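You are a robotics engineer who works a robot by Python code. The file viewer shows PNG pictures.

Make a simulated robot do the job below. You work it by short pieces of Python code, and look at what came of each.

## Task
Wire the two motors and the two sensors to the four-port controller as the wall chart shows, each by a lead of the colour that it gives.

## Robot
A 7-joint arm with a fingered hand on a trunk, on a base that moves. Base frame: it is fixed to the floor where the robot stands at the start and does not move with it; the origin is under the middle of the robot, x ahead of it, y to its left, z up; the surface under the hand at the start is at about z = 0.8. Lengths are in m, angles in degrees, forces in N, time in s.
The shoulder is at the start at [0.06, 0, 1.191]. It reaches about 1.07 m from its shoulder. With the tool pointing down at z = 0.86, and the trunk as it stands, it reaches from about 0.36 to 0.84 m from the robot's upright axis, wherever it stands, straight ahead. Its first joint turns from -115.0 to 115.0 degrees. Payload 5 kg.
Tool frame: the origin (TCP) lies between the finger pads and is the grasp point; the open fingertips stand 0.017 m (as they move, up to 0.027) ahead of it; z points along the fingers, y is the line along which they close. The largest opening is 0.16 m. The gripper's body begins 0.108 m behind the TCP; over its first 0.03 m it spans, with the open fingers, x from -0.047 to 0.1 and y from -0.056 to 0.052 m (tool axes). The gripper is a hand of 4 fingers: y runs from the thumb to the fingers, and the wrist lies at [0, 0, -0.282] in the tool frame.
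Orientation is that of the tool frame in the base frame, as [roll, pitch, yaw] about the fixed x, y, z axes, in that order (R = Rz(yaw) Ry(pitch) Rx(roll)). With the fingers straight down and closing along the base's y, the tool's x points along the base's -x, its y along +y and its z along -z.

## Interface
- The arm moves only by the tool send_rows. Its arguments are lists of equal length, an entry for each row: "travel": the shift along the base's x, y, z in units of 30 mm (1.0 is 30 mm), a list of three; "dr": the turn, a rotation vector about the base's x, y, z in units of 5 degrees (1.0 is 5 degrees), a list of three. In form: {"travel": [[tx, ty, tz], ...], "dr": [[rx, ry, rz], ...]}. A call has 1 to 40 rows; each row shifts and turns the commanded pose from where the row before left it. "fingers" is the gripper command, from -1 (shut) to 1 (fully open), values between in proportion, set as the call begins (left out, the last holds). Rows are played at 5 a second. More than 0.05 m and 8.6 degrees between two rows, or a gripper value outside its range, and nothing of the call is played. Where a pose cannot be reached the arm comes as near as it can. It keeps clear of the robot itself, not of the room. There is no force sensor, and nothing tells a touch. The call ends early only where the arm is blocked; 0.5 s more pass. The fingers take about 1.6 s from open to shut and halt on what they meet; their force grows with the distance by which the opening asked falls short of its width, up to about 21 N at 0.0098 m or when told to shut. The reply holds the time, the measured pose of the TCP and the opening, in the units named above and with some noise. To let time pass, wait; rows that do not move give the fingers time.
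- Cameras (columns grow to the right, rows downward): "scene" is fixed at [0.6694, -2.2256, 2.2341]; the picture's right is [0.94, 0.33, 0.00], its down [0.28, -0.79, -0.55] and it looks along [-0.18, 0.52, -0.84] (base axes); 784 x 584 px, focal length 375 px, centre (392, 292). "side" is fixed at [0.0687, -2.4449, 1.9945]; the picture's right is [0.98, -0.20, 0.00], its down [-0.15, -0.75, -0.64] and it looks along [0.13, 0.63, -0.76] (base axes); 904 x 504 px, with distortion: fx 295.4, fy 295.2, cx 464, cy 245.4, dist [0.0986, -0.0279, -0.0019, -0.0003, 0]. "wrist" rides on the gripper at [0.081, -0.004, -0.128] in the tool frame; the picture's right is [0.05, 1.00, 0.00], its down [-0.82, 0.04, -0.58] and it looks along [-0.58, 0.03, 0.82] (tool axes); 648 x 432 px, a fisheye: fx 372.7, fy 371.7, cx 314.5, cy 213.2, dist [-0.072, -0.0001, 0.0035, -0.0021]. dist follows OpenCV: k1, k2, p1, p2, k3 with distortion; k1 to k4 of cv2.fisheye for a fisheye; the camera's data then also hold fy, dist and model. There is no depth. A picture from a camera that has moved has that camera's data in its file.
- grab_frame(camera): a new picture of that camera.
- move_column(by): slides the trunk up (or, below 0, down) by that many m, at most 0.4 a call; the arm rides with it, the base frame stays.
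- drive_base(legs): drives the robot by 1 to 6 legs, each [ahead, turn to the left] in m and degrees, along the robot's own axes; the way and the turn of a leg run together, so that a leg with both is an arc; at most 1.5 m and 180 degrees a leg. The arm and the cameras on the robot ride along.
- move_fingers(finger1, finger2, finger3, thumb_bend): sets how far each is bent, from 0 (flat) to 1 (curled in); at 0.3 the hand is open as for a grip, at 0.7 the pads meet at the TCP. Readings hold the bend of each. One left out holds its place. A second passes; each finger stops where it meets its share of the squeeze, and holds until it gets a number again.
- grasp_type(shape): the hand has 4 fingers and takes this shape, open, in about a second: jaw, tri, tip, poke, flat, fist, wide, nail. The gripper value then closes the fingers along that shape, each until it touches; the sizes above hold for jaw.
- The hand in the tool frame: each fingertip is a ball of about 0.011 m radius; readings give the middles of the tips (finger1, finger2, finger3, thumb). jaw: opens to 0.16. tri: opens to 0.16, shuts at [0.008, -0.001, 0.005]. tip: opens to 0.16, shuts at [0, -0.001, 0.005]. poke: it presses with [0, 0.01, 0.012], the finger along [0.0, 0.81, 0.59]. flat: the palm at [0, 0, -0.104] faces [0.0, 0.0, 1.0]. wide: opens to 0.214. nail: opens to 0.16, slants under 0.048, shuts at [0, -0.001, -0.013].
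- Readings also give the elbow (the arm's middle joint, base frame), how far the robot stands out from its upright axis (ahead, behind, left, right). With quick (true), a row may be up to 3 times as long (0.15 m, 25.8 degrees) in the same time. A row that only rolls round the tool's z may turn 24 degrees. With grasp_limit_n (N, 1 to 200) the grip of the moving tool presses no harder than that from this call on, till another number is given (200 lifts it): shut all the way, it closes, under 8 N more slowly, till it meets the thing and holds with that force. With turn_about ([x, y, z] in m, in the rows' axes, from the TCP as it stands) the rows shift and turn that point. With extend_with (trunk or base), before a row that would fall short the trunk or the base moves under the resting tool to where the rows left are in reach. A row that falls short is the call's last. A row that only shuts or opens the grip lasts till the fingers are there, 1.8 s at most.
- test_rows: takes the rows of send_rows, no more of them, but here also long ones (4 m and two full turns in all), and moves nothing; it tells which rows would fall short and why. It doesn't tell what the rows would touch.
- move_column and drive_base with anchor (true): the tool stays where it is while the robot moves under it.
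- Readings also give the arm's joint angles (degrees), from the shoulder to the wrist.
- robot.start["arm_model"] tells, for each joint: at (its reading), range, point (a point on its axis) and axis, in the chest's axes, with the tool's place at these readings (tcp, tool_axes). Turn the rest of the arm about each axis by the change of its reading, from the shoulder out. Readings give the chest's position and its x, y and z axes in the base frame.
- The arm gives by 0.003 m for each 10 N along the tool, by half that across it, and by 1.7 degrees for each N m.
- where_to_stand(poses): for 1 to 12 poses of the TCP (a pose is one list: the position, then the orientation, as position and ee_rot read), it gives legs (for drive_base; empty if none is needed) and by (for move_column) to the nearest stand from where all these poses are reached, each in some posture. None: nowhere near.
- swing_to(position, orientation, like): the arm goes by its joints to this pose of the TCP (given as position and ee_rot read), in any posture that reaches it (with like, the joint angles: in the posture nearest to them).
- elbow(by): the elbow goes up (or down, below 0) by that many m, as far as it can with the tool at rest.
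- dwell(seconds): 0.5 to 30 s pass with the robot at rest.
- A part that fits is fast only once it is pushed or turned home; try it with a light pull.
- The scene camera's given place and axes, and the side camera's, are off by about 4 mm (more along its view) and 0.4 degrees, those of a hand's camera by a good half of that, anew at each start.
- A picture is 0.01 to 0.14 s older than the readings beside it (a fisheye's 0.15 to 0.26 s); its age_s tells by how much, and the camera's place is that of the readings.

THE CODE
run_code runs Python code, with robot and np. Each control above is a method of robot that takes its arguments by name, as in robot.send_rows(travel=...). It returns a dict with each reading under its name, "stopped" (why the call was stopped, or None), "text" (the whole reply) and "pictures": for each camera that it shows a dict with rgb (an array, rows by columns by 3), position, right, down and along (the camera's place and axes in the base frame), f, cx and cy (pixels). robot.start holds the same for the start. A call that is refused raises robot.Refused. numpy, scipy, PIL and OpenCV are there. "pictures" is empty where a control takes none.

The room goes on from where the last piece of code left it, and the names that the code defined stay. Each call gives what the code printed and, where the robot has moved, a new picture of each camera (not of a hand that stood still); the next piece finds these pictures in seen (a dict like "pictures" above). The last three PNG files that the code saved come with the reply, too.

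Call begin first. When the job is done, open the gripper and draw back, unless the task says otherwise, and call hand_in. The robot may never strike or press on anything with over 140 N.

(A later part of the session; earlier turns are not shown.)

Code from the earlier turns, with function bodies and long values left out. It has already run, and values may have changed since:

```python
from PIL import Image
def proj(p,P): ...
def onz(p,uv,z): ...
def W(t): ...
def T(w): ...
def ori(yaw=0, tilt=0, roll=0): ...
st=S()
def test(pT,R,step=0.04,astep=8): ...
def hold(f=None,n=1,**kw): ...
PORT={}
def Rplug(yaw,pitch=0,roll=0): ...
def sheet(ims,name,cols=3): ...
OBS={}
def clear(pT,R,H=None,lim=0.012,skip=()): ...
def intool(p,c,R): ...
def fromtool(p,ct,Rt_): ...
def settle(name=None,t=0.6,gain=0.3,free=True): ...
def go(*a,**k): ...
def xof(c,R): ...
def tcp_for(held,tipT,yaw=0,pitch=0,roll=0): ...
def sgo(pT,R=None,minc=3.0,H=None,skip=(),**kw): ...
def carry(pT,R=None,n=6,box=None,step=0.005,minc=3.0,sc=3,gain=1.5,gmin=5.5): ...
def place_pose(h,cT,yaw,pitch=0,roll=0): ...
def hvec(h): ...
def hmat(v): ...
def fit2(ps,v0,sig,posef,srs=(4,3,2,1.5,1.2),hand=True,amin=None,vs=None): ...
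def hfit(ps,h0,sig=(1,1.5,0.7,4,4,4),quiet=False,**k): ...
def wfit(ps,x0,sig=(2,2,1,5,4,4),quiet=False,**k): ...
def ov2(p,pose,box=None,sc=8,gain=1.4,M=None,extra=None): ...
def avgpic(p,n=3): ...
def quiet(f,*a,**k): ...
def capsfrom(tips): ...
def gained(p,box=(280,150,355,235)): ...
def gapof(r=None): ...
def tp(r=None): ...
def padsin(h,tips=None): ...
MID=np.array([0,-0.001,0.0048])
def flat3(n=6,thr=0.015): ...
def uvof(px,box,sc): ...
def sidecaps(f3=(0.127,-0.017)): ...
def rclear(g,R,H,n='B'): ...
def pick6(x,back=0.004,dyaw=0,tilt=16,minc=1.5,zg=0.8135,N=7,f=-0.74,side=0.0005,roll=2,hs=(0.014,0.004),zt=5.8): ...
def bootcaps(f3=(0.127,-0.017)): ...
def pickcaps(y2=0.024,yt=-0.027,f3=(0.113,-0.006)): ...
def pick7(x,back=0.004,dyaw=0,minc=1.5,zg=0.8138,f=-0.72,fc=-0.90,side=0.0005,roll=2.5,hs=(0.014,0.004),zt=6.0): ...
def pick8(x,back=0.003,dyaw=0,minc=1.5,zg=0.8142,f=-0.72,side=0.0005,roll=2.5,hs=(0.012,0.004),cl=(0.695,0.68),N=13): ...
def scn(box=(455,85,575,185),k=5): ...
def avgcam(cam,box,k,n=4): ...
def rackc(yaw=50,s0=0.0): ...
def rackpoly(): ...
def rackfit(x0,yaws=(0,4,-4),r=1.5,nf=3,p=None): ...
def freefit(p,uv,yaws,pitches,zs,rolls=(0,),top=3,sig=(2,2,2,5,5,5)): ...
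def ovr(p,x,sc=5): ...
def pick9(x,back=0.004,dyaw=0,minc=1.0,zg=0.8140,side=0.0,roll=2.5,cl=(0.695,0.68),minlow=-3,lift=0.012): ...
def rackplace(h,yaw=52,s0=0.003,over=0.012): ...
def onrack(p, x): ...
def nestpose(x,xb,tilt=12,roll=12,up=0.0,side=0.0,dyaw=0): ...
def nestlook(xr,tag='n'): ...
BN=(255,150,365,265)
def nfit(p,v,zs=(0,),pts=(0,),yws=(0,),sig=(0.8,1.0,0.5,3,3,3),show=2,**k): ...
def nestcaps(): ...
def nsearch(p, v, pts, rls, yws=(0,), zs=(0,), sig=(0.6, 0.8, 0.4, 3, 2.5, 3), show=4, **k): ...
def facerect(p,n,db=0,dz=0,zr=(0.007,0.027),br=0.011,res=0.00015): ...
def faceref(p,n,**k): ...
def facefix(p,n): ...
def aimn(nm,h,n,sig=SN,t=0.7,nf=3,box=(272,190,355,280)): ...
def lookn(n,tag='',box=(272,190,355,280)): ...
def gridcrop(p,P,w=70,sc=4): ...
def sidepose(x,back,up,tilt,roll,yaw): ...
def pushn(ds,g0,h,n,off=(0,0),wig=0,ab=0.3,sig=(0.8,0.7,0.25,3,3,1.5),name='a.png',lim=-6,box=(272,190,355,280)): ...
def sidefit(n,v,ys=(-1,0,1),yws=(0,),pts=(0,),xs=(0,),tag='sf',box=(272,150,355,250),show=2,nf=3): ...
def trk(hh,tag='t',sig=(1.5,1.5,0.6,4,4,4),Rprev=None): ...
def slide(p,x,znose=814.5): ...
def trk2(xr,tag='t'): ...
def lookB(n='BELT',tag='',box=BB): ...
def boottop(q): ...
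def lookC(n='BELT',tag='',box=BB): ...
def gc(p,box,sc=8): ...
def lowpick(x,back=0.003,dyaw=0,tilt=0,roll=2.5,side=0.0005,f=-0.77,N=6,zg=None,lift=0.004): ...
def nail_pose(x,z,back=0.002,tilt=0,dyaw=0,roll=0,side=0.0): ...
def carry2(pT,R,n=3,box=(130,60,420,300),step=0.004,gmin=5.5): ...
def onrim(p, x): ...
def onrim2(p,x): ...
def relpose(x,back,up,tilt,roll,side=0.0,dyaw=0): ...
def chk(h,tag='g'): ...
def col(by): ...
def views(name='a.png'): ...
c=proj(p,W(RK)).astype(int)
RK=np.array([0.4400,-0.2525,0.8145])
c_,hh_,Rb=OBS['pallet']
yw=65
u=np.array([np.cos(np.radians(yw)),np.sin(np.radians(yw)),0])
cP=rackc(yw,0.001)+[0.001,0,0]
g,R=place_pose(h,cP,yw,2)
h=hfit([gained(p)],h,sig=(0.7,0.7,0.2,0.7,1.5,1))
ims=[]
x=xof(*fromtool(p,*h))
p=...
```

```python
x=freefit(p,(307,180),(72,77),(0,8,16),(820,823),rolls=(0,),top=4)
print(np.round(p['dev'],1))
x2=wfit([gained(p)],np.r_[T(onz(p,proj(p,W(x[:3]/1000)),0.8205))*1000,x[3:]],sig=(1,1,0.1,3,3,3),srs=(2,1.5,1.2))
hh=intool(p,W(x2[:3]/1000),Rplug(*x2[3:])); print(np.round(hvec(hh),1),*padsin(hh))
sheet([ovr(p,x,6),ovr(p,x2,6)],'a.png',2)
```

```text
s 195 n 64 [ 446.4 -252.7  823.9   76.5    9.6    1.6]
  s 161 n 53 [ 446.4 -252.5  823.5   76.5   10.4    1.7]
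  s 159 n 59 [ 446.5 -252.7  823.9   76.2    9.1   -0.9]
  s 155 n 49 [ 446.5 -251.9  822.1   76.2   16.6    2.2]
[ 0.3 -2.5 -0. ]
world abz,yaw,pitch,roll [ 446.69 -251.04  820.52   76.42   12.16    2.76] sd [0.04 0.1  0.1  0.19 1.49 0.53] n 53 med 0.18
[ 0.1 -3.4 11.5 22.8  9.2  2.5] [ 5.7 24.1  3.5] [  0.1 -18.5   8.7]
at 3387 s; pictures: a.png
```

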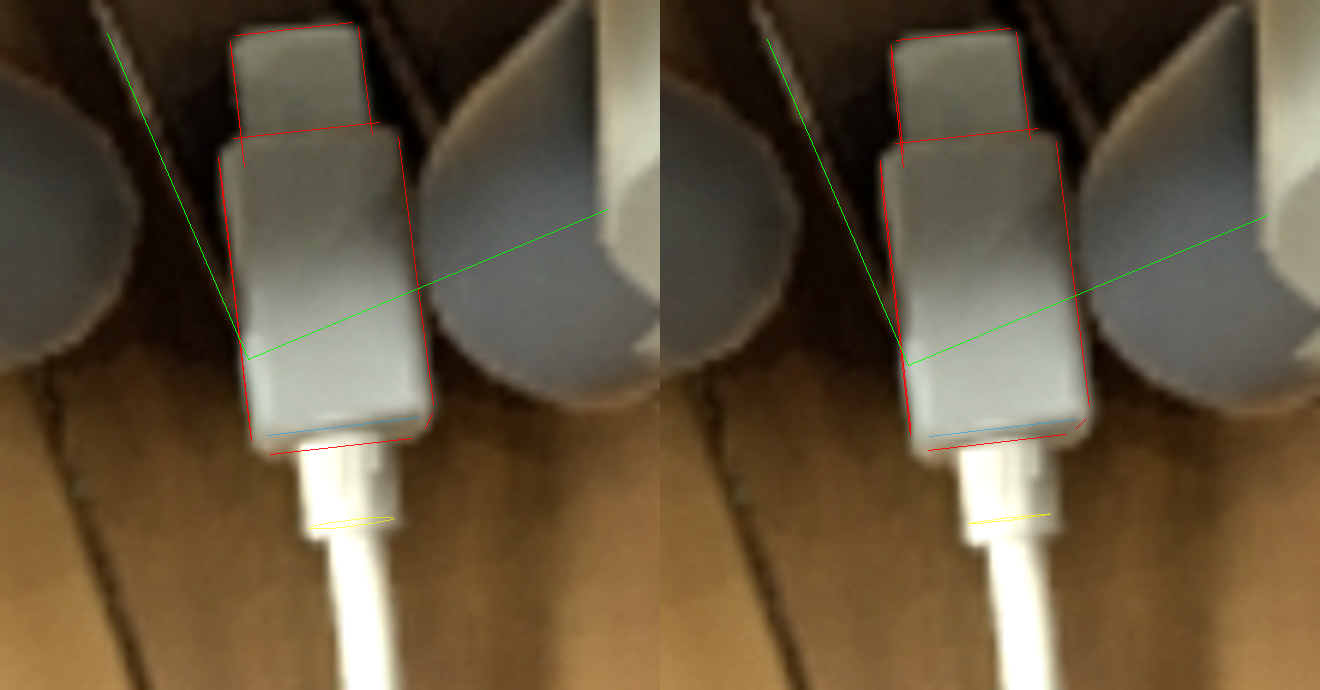

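```python
p1=p; xr=np.r_[T(onz(p,proj(p,W(x[:3]/1000)),0.8215))*1000,76.4,10.5,1.5]
tcl=np.array([[0.03,0.113,-0.006],[0,0.009,0.005],[-0.03,0.113,-0.006],[0,-0.012,0.003]])
g,R=nestpose(xr,0.0085,tilt=13,roll=7); print(np.round(g,4),clear(g,R,capsfrom(tcl),lim=0.012),test(g,R)[:40])
yv=T(st.R[:,1]); go(T(st.p)-0.0012*yv+[0,0,0.004],step=0.0015)
g,R=nestpose(xr,0.012,tilt=13,roll=7,up=0.011); sgo(g,R,step=0.003,astep=2.5,minc=-1)
p2=avgpic(settle('g',gain=0,free=False),3); x2=wfit([gained(p2)],xr,sig=(2,2,0.2,3,3,3),srs=(5,4,3,2,1.5,1.2)); xj=wfit([gained(p1),gained(p2)],xr,sig=(1.5,1.5,1.5,3,3,3),srs=(4,3,2,1.5,1.2)); sheet([ovr(p2,x2),ovr(p2,xj),ovr(p1,xj)],'a.png',3)
```

```text
[ 0.4412 -0.2721  0.8225] {'f2/table': 6.0, 'th/table': 3.3, 'f2/pallet': 6.9, 'th/pallet': 8.9} every row is in reach
fingertips at the 
clear {'th/pallet': 5.0}
g T [ 0.4417 -0.2791  0.8329] dev [ 1.7 -1.7  0.2] rot [-0. -0. -0.] f2 [0.0003, 0.0212, 0.0067] th [0.0, -0.022, 0.0039] J [-26, 41, -45, 117, -97, -72, -24]
world abz,yaw,pitch,roll [ 446.63 -249.54  821.54   81.61   12.02   -4.36] sd [0.08 0.47 0.2  0.41 1.02 1.62] n 26 med 0.16
world abz,yaw,pitch,roll [ 446.37 -252.62  823.27   76.51   12.94    1.84] sd [0.05 0.15 0.25 0.22 0.87 0.64] n 77 med 0.17
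at 3392 s; pictures: scene, wrist, side, a.png
```

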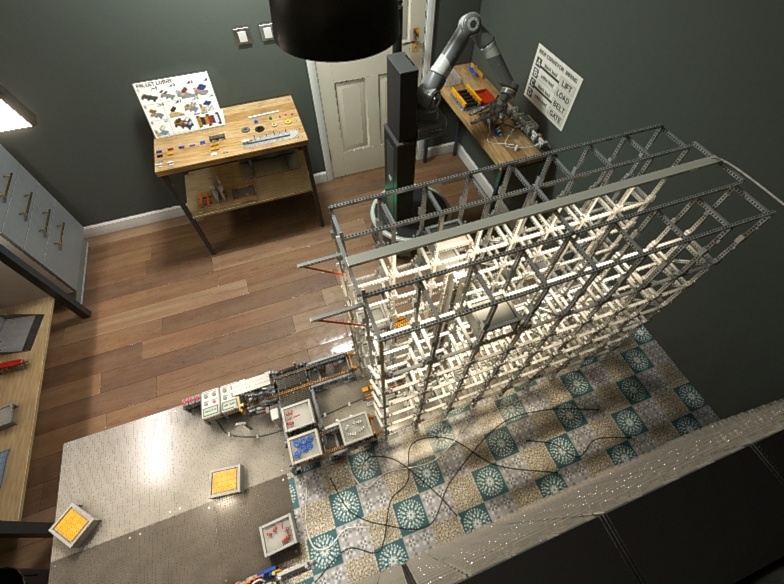

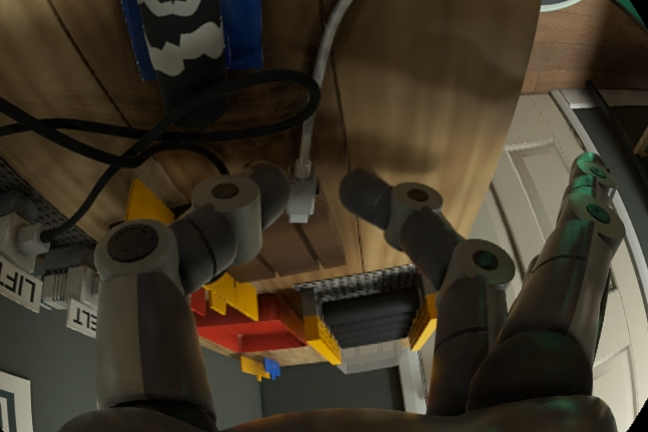

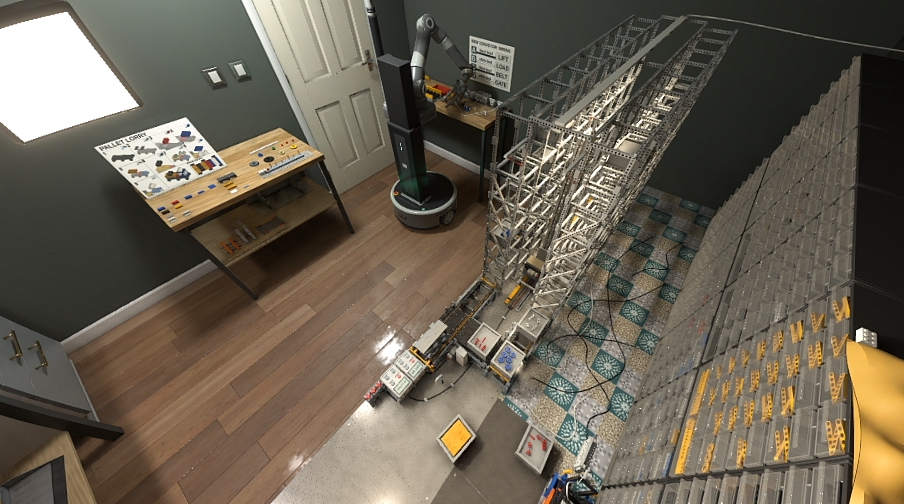

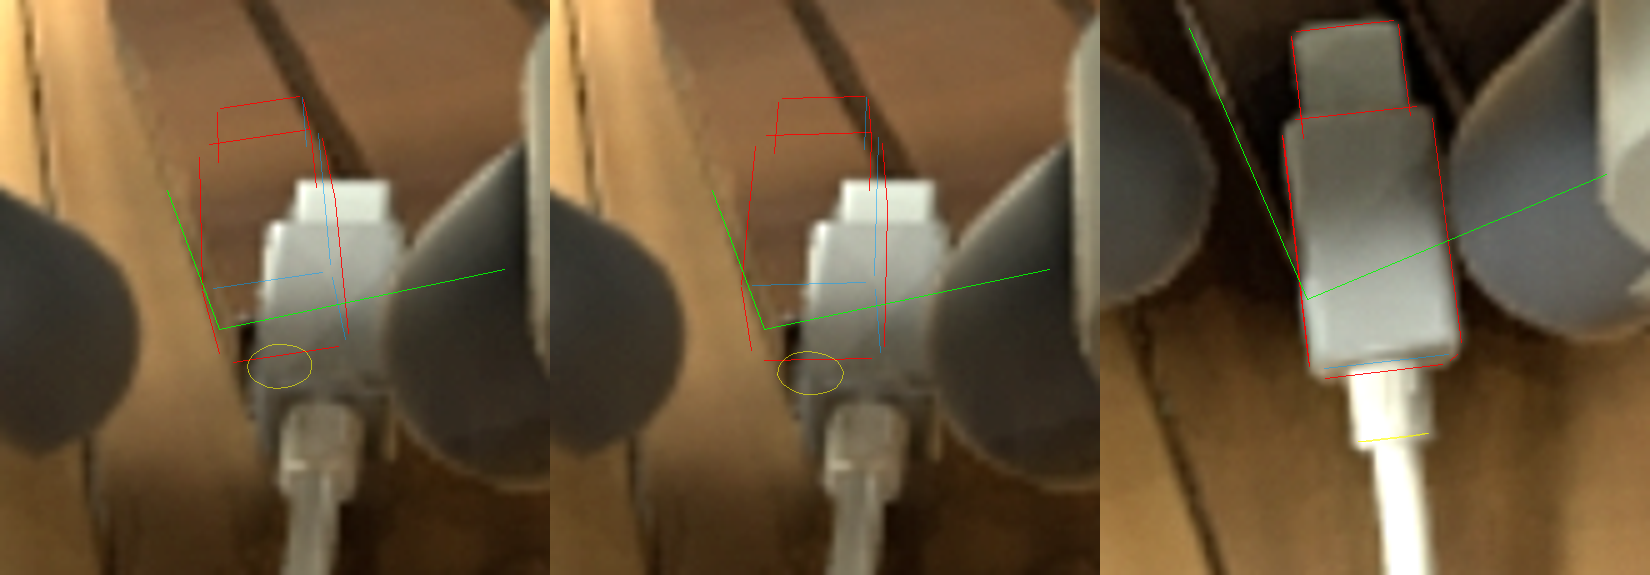

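```python
x=freefit(p2,(303,193),(72,78),(10,18,26),(814,817,820),rolls=(0,),top=5)
sheet([ovr(p2,x,6),Image.fromarray(gained(p2)['rgb']).rotate(180).resize((1296,864))],'a.png',2) if 0 else None
ovr(p2,x,8).save('a.png'); Image.fromarray(gained(p2)['rgb']).rotate(180).resize((1296,864)).save('b.png')
```

```text
s 154 n 39 [ 449.5 -264.5  819.3   74.4   11.2    2.3]
  s 150 n 39 [ 449.6 -264.2  819.1   74.4   11.4    2.2]
  s 144 n 39 [ 449.6 -264.1  819.    74.3   11.4    2.2]
  s 142 n 43 [ 449.8 -259.9  816.3   73.    12.9    5.4]
  s 141 n 39 [ 449.6 -264.3  819.1   74.4   11.3    2.2]
at 3392 s; pictures: a.png, b.png
```

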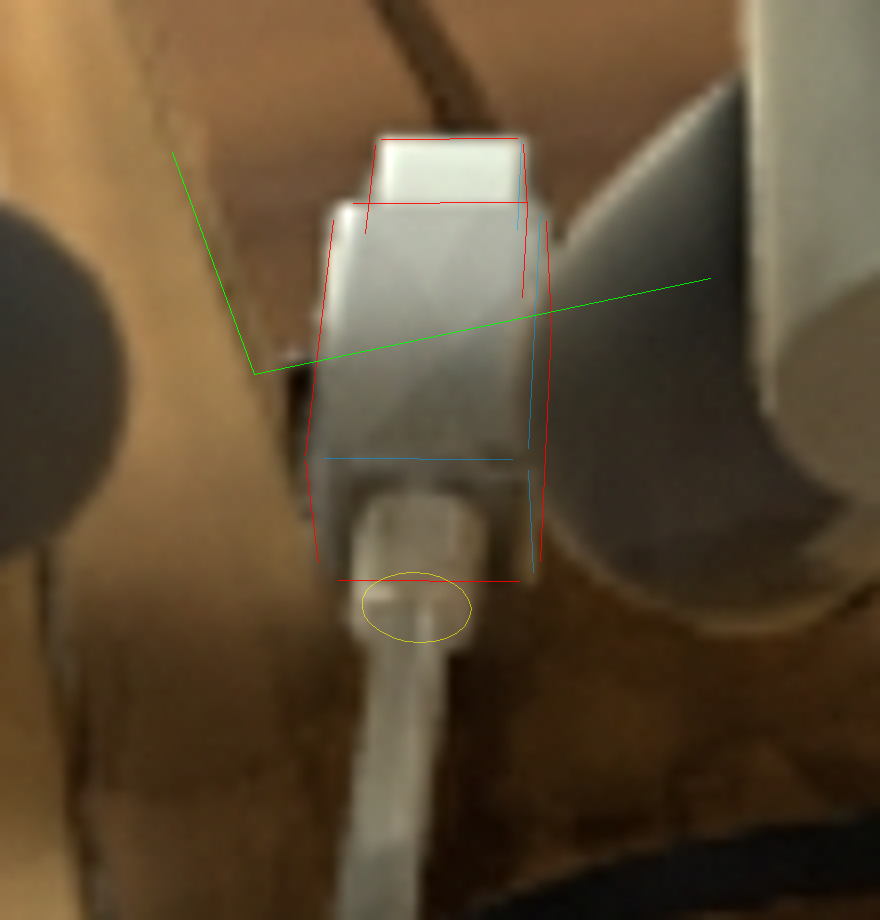

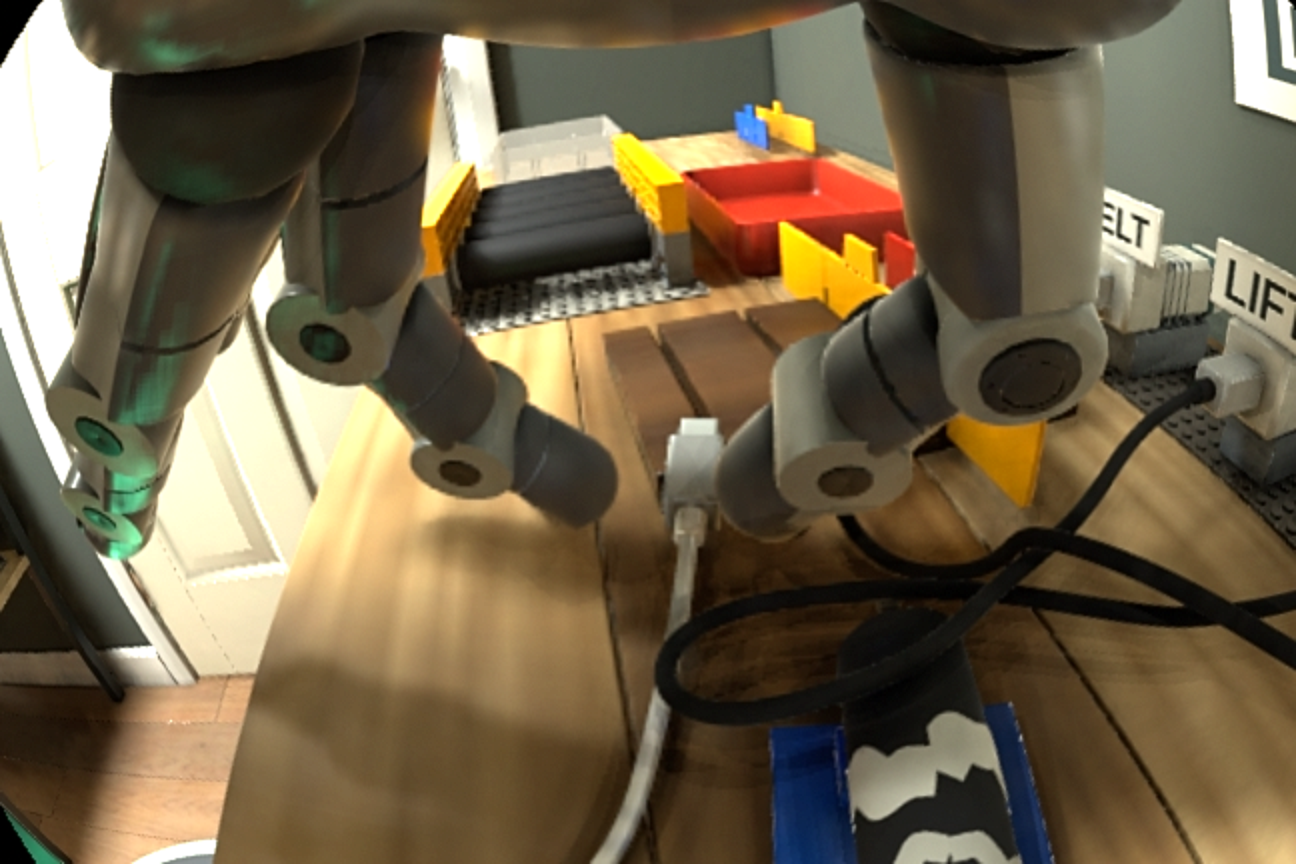

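```python
xr=np.r_[T(onz(p2,proj(p2,W(x[:3]/1000)),0.818))*1000,74.2,11.5,2.0]; print(np.round(xr,1)); dv=p2['dev']/1000
g,R=nestpose(xr,0.0125,tilt=13,roll=4,up=0.006); go(g-dv,R,step=0.003,astep=2); hold(-0.84,2); print(tp())
xx,hh,mid=trk2(xr); ims=[trk2.im]
Rp=Rplug(*xx[3:]); 
if abs(xx[1]-xr[1])<4:
    go(T(st.p)+T(Rp@(np.array([-21.0,0,1.0])-mid))/1000,step=0.0015); xx,hh,mid=trk2(xx); ims.append(trk2.im)
sheet(ims,'a.png',3)
```

```text
[ 449.8 -262.6  818.    74.2   11.5    2. ]
f2 [17.1  6.8] th [-19.3   4.1] dist 36.5 ang 4.2 bend [0.02, 0.67, 0.05, 0.66]
s 136 [ 448.4 -262.9  818.    73.    11.     3.3] h [-21.4  -1.9  16.3 -13.5  -1.2  -0.9] mid [-23.5   0.3   6.2] pads [-23.2  18.4   4.5] [-23.3 -18.    6.6] dev [-0.1 -2.1  0.6]
s 172 [ 450.2 -262.5  818.1   73.1   11.6    3.7] h [-20.3  -1.2  13.1 -13.   -1.   -0.1] mid [-21.6  -0.2   3.5] pads [-21.3  17.9   1.6] [-21.5 -17.2   4.7] dev [ 1.7 -2.8  2.7]
at 3397 s; pictures: scene, wrist, side, a.png
```

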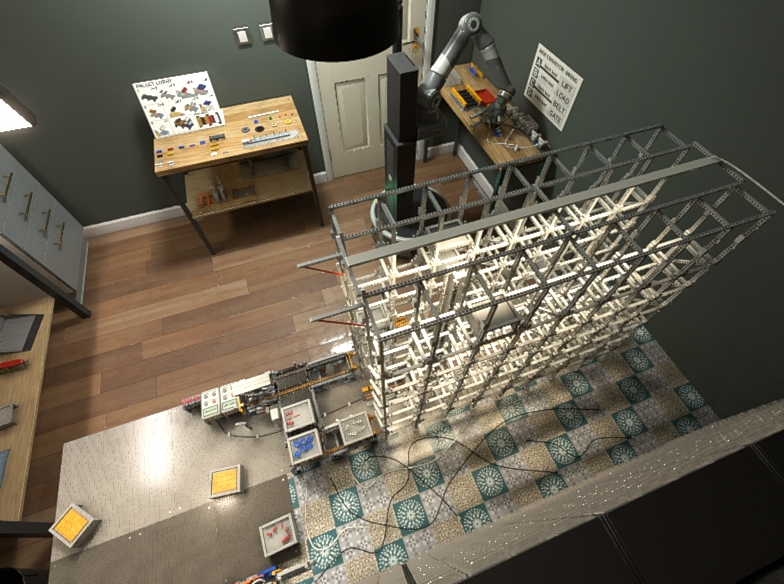

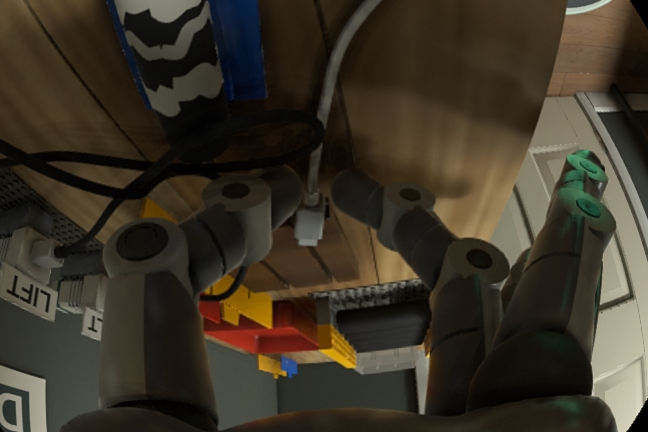

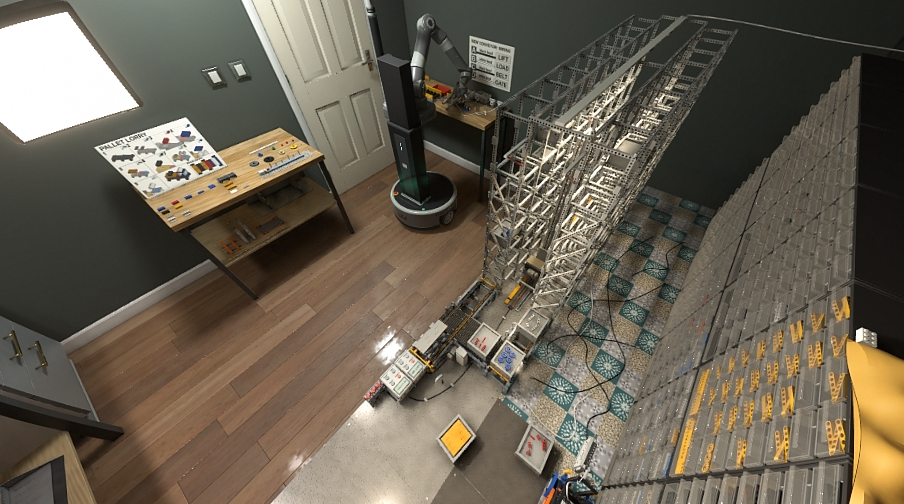

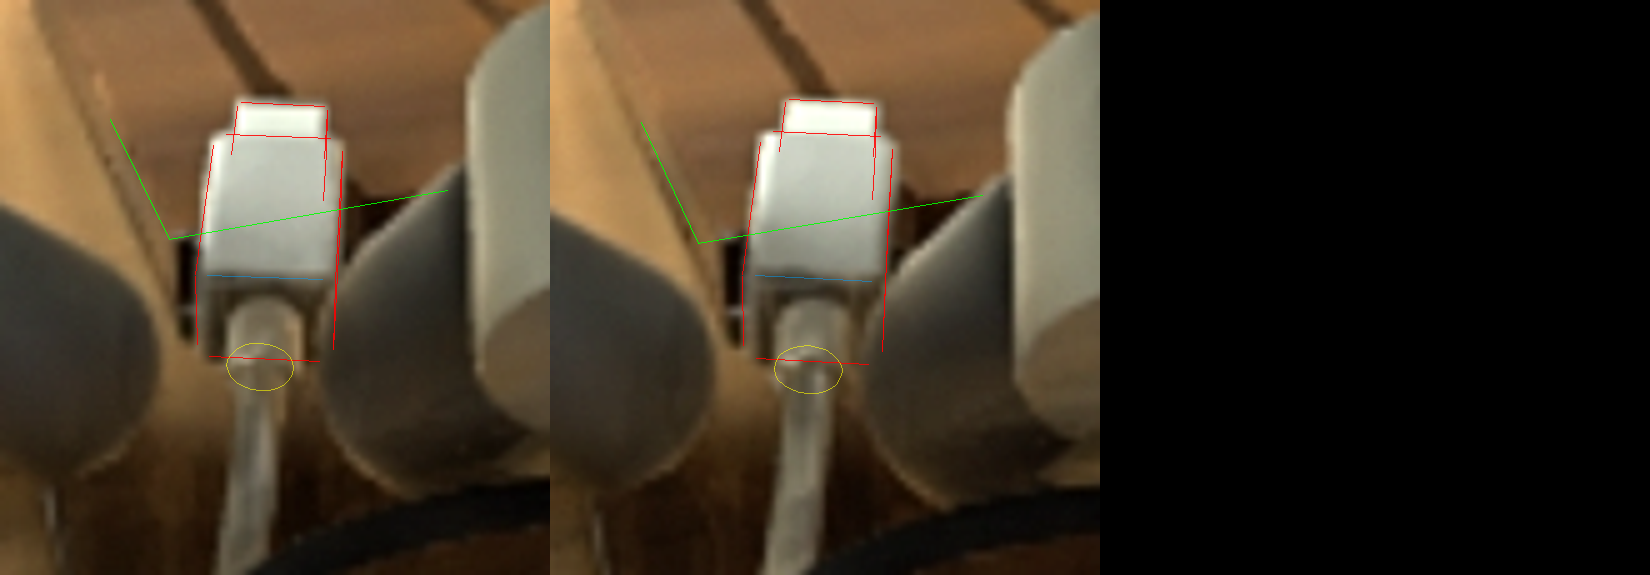

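```python
u=np.array([np.cos(np.radians(73)),np.sin(np.radians(73)),0])
go(T(st.p)+[0,0,0.0028],step=0.001); hold(-0.90,2); print(tp())
def inh(hh,tag='t',sig=(1.5,1.5,0.3,3,3,3)):
    p=avgpic(quiet(settle,tag,gain=0,free=False),2); q=gained(p); v=hvec(hh); best=None
    for dx in (0,1.5,3,-1.5):
      for dy in (0,-1.5,1.5):
        h2=hfit([q],hmat(v+np.array([dx,dy,0,0,0,0])),sig=sig,quiet=True,srs=(3,2,1.5,1.2)); s=fit2.n/(fit2.med+0.15)
        if best is None or s>best[0]: best=(s,h2)
    h2=best[1]; mid=h2[1].T@(MID-h2[0])*1000; x=xof(*fromtool(p,*h2))
    print('s %.0f'%best[0],'h',np.round(hvec(h2),1),'mid',np.round(mid,1),'x',np.round(x,1),'dev',np.round(p['dev'],1)); inh.im=ovr(p,x); inh.p=p; return h2
hh=inh(hh); ims=[inh.im]
for k in range(2):
    go(T(st.p)+u*0.004,step=0.001); hh=inh(hh); ims.append(inh.im)
sheet(ims,'a.png',3)
```

```text
f2 [9.8 5. ] th [-15.5   2.9] dist 25.4 ang 4.7 bend [0.09, 0.71, 0.05, 0.67]
s 150 h [-19.7  -1.1  13.1 -13.8  -0.2  -0.7] mid [-21.1   0.    3.3] x [ 449.1 -261.7  818.5   74.1   10.9    3.2] dev [ 0.9 -1.6  0.6]
s 119 h [-19.4  -0.4  12.9 -13.3  -2.5  -5.6] mid [-20.7  -1.9   3.3] x [ 448.4 -258.8  818.    71.7   11.2   -1.1] dev [-0.1 -2.3  0. ]
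s 119 h [-20.1   0.1  12.9 -13.5  -2.4   0.7] mid [-21.4  -1.9   3.2] x [ 450.4 -254.6  818.    71.8   11.     5. ] dev [ 0.9 -2.7 -0.3]
at 3409 s; pictures: scene, wrist, side, a.png
```

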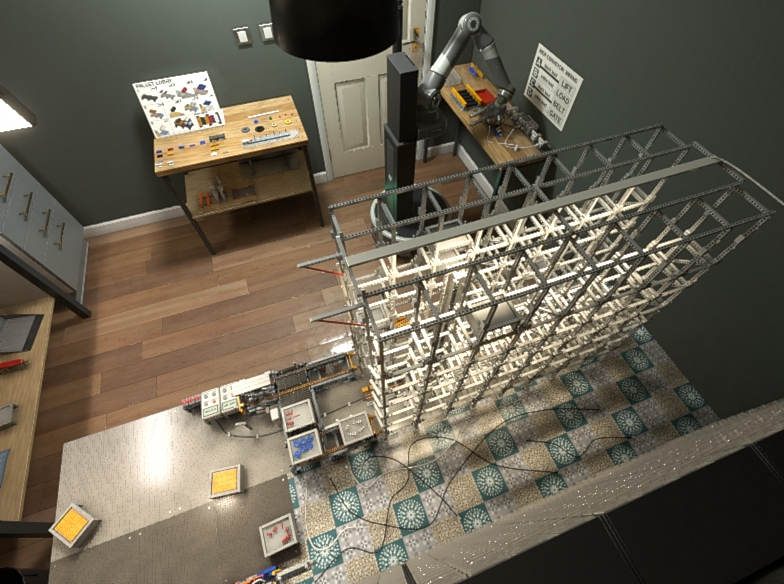

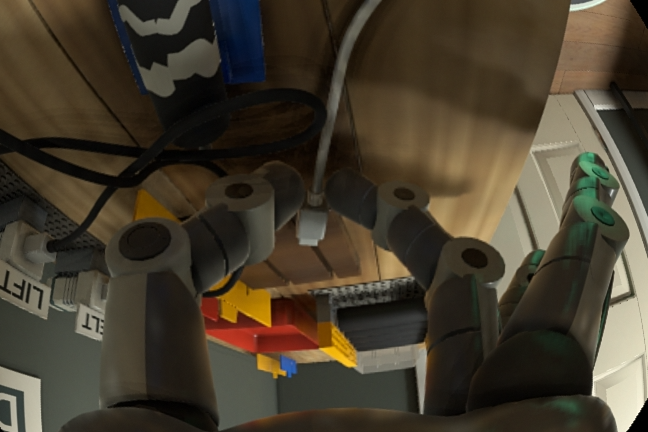

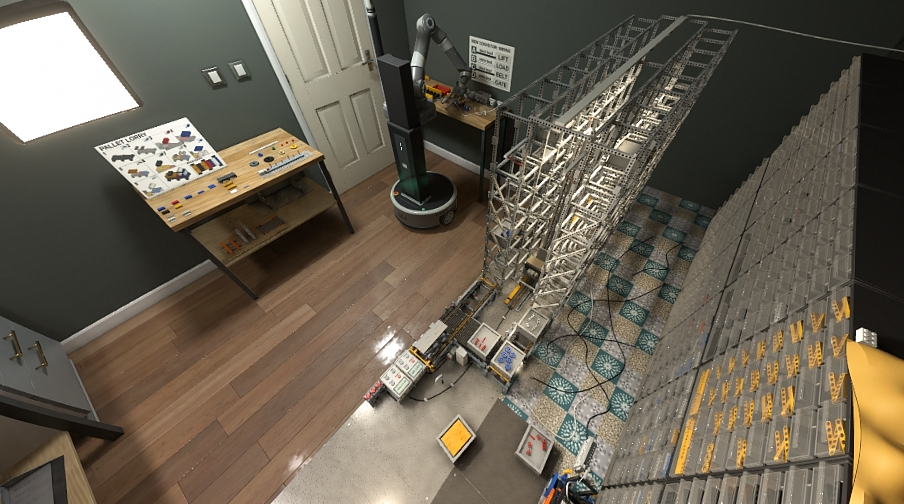

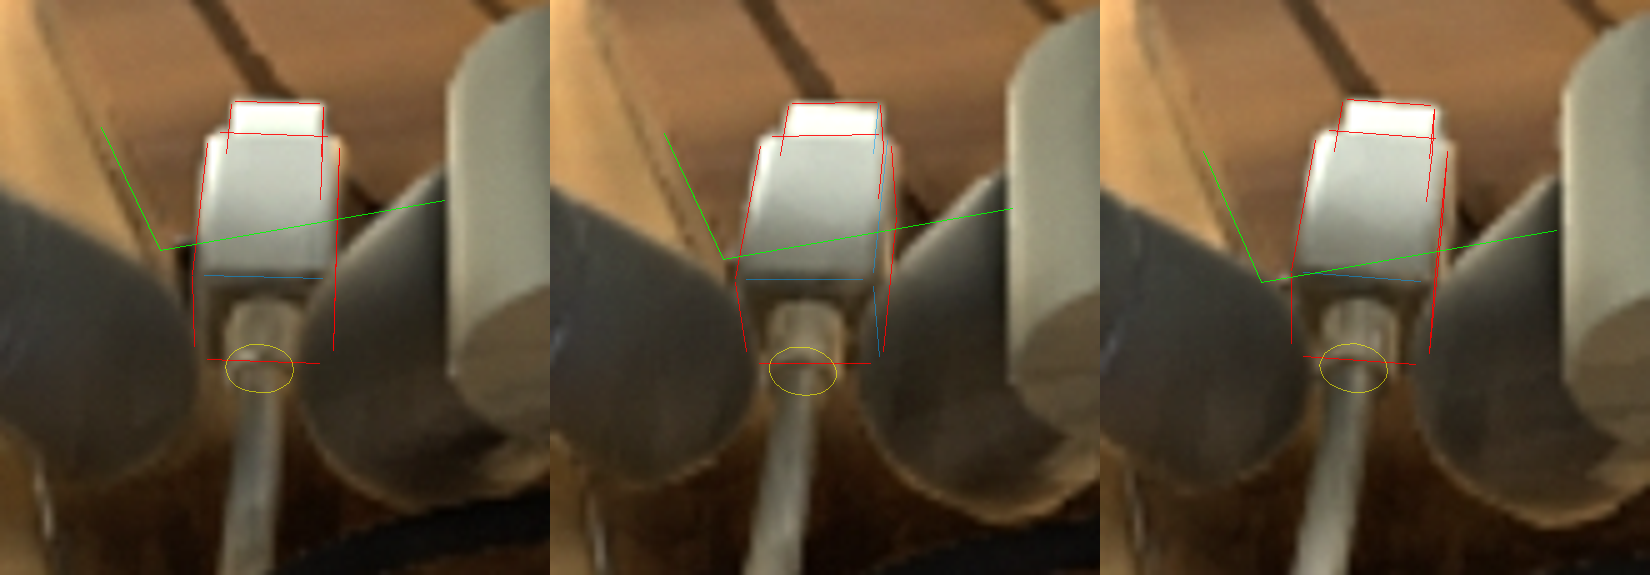

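```python
r=hold(-0.96,1,grasp_limit_n=9); print(tp(),gapof())
hh=inh(hmat([-18.5,-0.5,11.3,-13.5,-2,0])); ims=[inh.im]
go(T(st.p)+[0,0,0.003],step=0.001); hold(-1.0,1,grasp_limit_n=13); st.last=robot.dwell(seconds=0.6); print(tp())
hh=inh(hh); ims.append(inh.im)
go(T(st.p)+[-0.002,0,0.006],step=0.001); print(tp())
hh=inh(hh); ims.append(inh.im)
sheet(ims,'a.png',3)
```

```text
f2 [10.8  4.6] th [-13.2   3.2] dist 24.0 ang 3.3 bend [0.13, 0.7, 0.12, 0.69] 0.0
s 100 h [-20.2   0.7  11.3 -16.5  -0.    0.8] mid [-21.3  -1.7   0.5] x [ 449.8 -255.   819.5   74.5    8.2    4.6] dev [ 0.9 -2.7 -0.4]
f2 [10.7  6.2] th [-13.9   4.4] dist 24.7 ang 4.2 bend [0.26, 0.7, 0.21, 0.69]
s 146 h [-19.9   0.2  11.2 -16.6   0.8  -1.6] mid [-21.   -0.9   0.4] x [ 449.7 -254.3  823.6   75.3    8.2    2.2] dev [ 0.4 -1.6  0.8]
f2 [10.7  6.2] th [-13.9   4.4] dist 24.7 ang 4.2 bend [0.26, 0.7, 0.26, 0.69]
s 137 h [-19.8   0.3  11.2 -16.1   0.9  -1.3] mid [-20.8  -1.    0.6] x [ 447.5 -255.   829.6   75.4    8.6    2.5] dev [ 0.4 -2.2  0.8]
at 3415 s; pictures: scene, wrist, side, a.png
```

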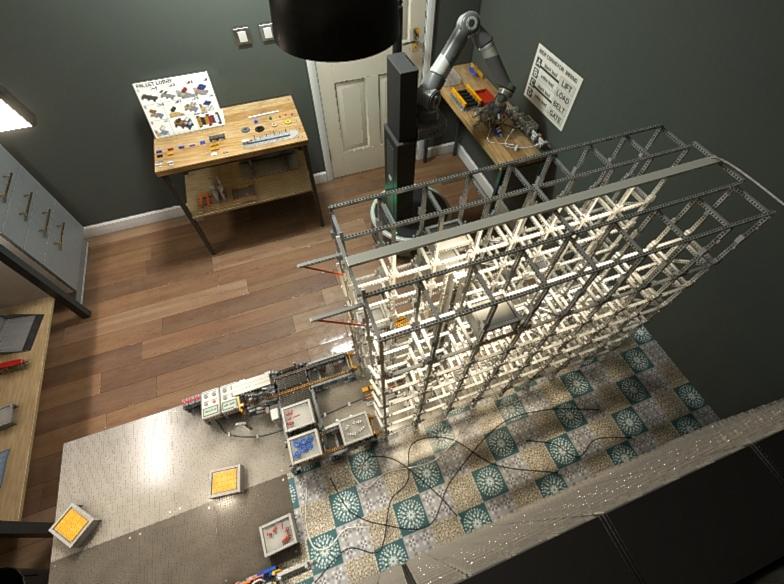

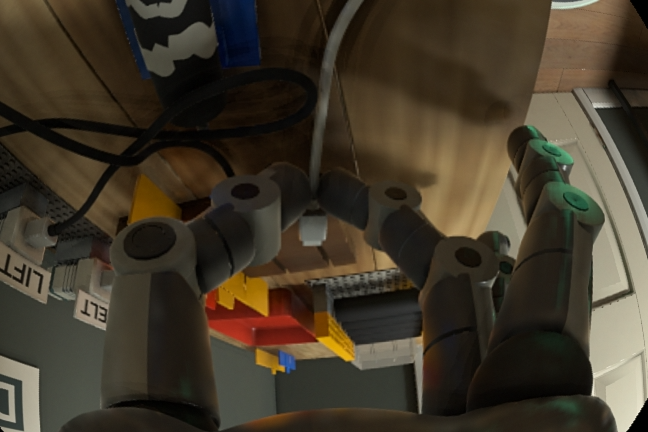

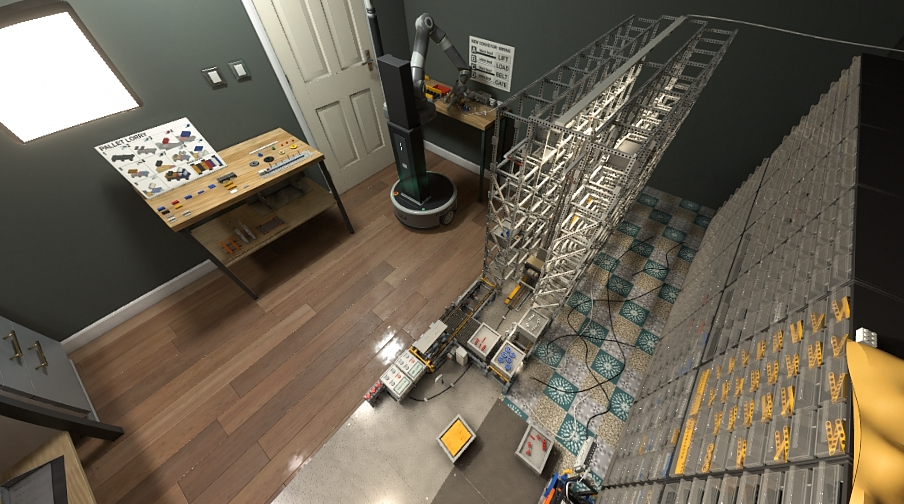

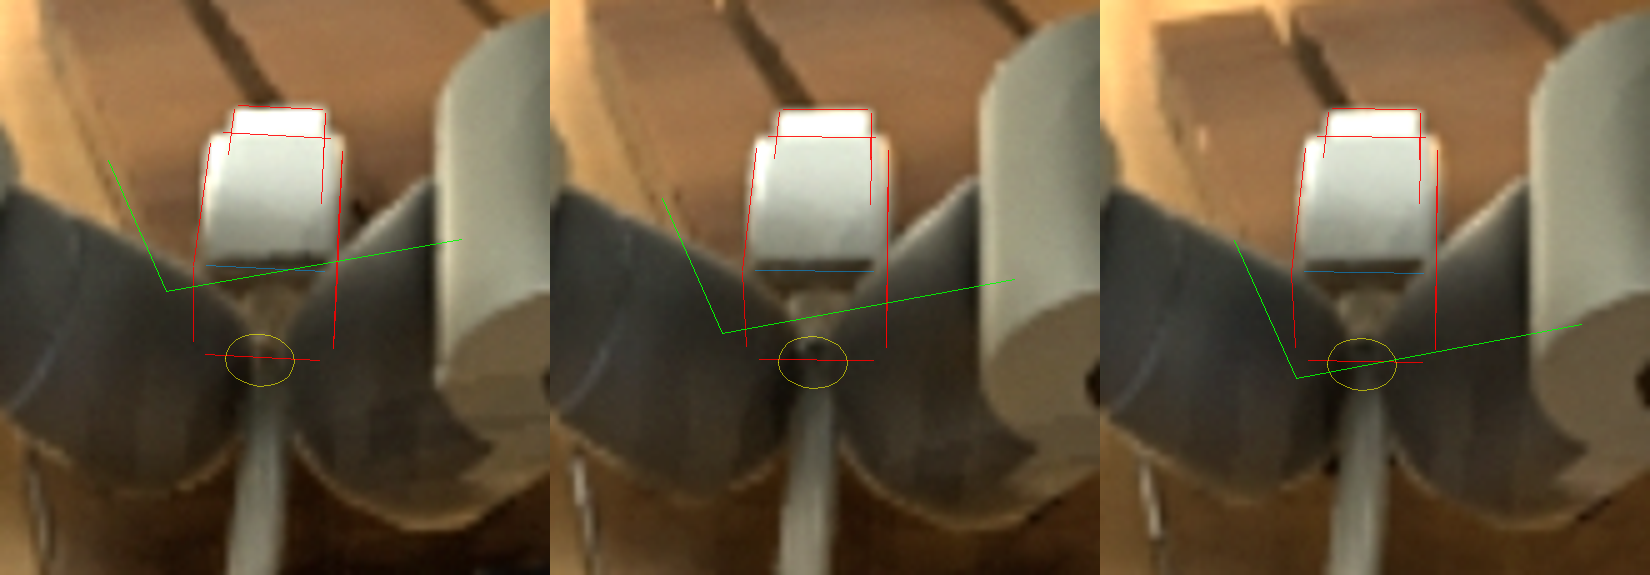

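```python
h=hh
go(T(st.p)+[-0.022,0,0.004],step=0.004); go(T(st.p)+[-0.012,-0.006,0.03],step=0.005); print(tp())
st.last=robot.move_fingers(finger1=0,finger3=0); print(st.last['bend'])
hold(None,1,grasp_limit_n=20); quiet(flat3,3); st.last=robot.move_fingers(finger1=0); print(tp())
h=inh(h,sig=(1,1,0.3,3,2,3))
HN=nestcaps()
for rl in (0,11):
  for d in (-0.012,0.0,0.004,0.0095):
    g,R=tcp_for(h,PORT['D']+[d,0,0],roll=rl); print(rl,d,[float(v) for v in rclear(g,R,HN,'C')],clear(g,R,HN,lim=0.005,skip=('plC','btC')))
inh.im.save('a.png')
```

```text
f2 [10.7  6.2] th [-13.9   4.4] dist 24.7 ang 4.2 bend [0.26, 0.7, 0.26, 0.69]
[0.1, 0.7, 0.1, 0.69]
f2 [10.7  6.2] th [-13.9   4.4] dist 24.7 ang 4.2 bend [0.0, 0.7, 0.0, 0.69]
s 115 h [-21.7   0.8  11.2 -14.4  -1.6   1.1] mid [-22.5  -2.4   0.8] x [ 414.3 -259.8  864.4   72.7   10.1    5.3] dev [ 1.2 -2.8  0.8]
0 -0.012 [23.0, 16.3] {}
0 0.0 [11.5, 5.6] {}
0 0.004 [7.6, 2.5] {}
0 0.0095 [2.5, -0.9] {'f3/LIFTlab': 2.1}
11 -0.012 [23.3, 17.0] {}
11 0.0 [12.1, 7.3] {}
11 0.004 [8.4, 4.7] {}
11 0.0095 [3.7, 2.2] {}
at 3422 s; pictures: scene, wrist, side, a.png
```

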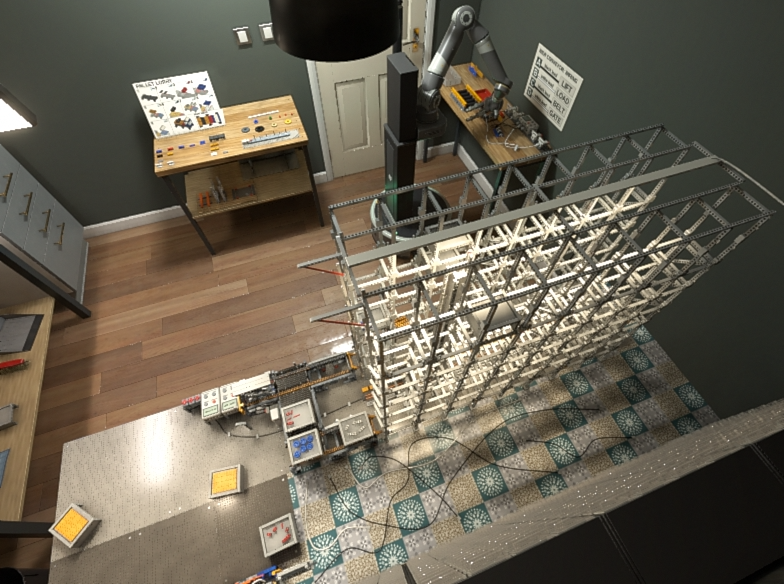

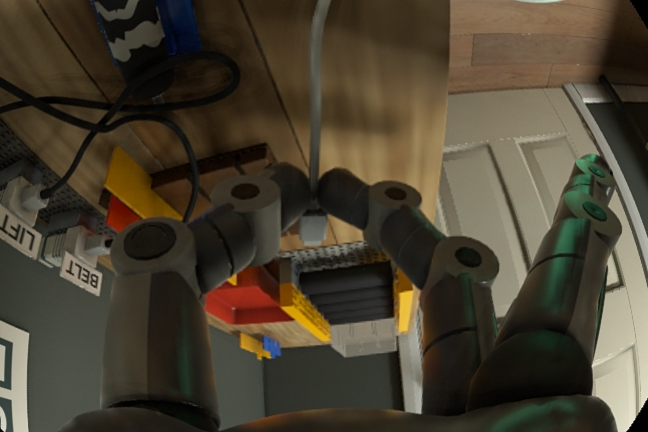

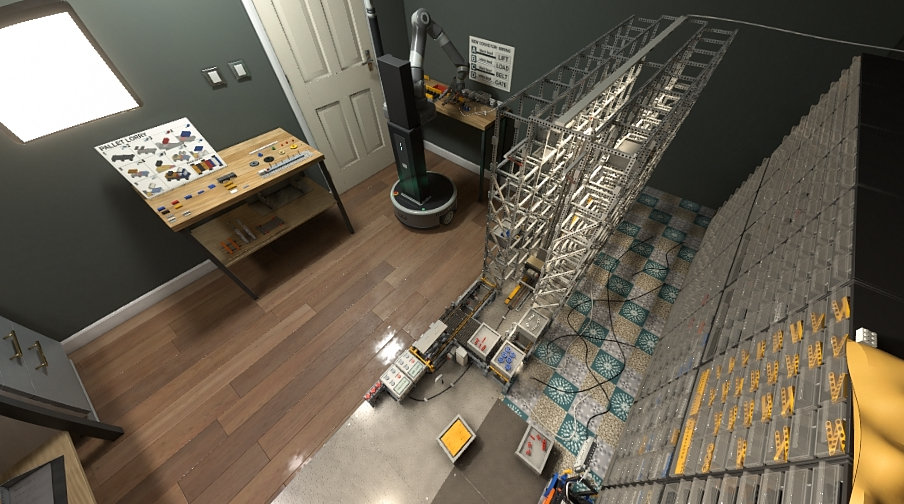

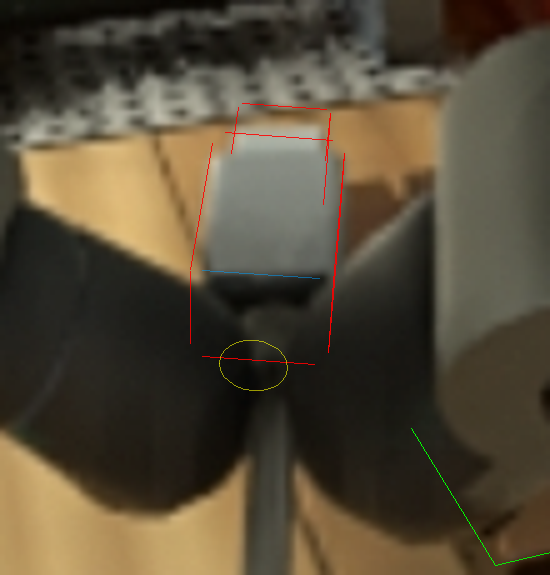

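```python
h=hmat([-19.8,0.3,11.2,-16.1,0.9,-1.3]); V=[]; ims=[]
for pos,yw,pt in (([0.44,-0.31,0.98],62,12),([0.50,-0.40,0.99],38,12),([0.555,-0.46,0.95],12,6)):
    g,R=tcp_for(h,pos,yaw=yw,pitch=pt); ims+=carry(g,R,n=2,box=BN,minc=3,gmin=-3,step=0.008,sc=2,gain=2); V+=views()[:1]
sheet(V,'a.png',3); sheet(ims,'b.png',6)
```

```text
gaps [np.float64(0.6), np.float64(0.6)] [0.0005 0.0107 0.0062] [-0.0001 -0.0139  0.0044]
gaps [np.float64(0.6), np.float64(0.6)] [0.0005 0.0107 0.0062] [-0.0001 -0.0139  0.0044]
gaps [np.float64(0.6), np.float64(0.6)] [0.0005 0.0107 0.0062] [-0.0001 -0.0139  0.0044]
at 3433 s; pictures: scene, wrist, side, a.png, b.png
```

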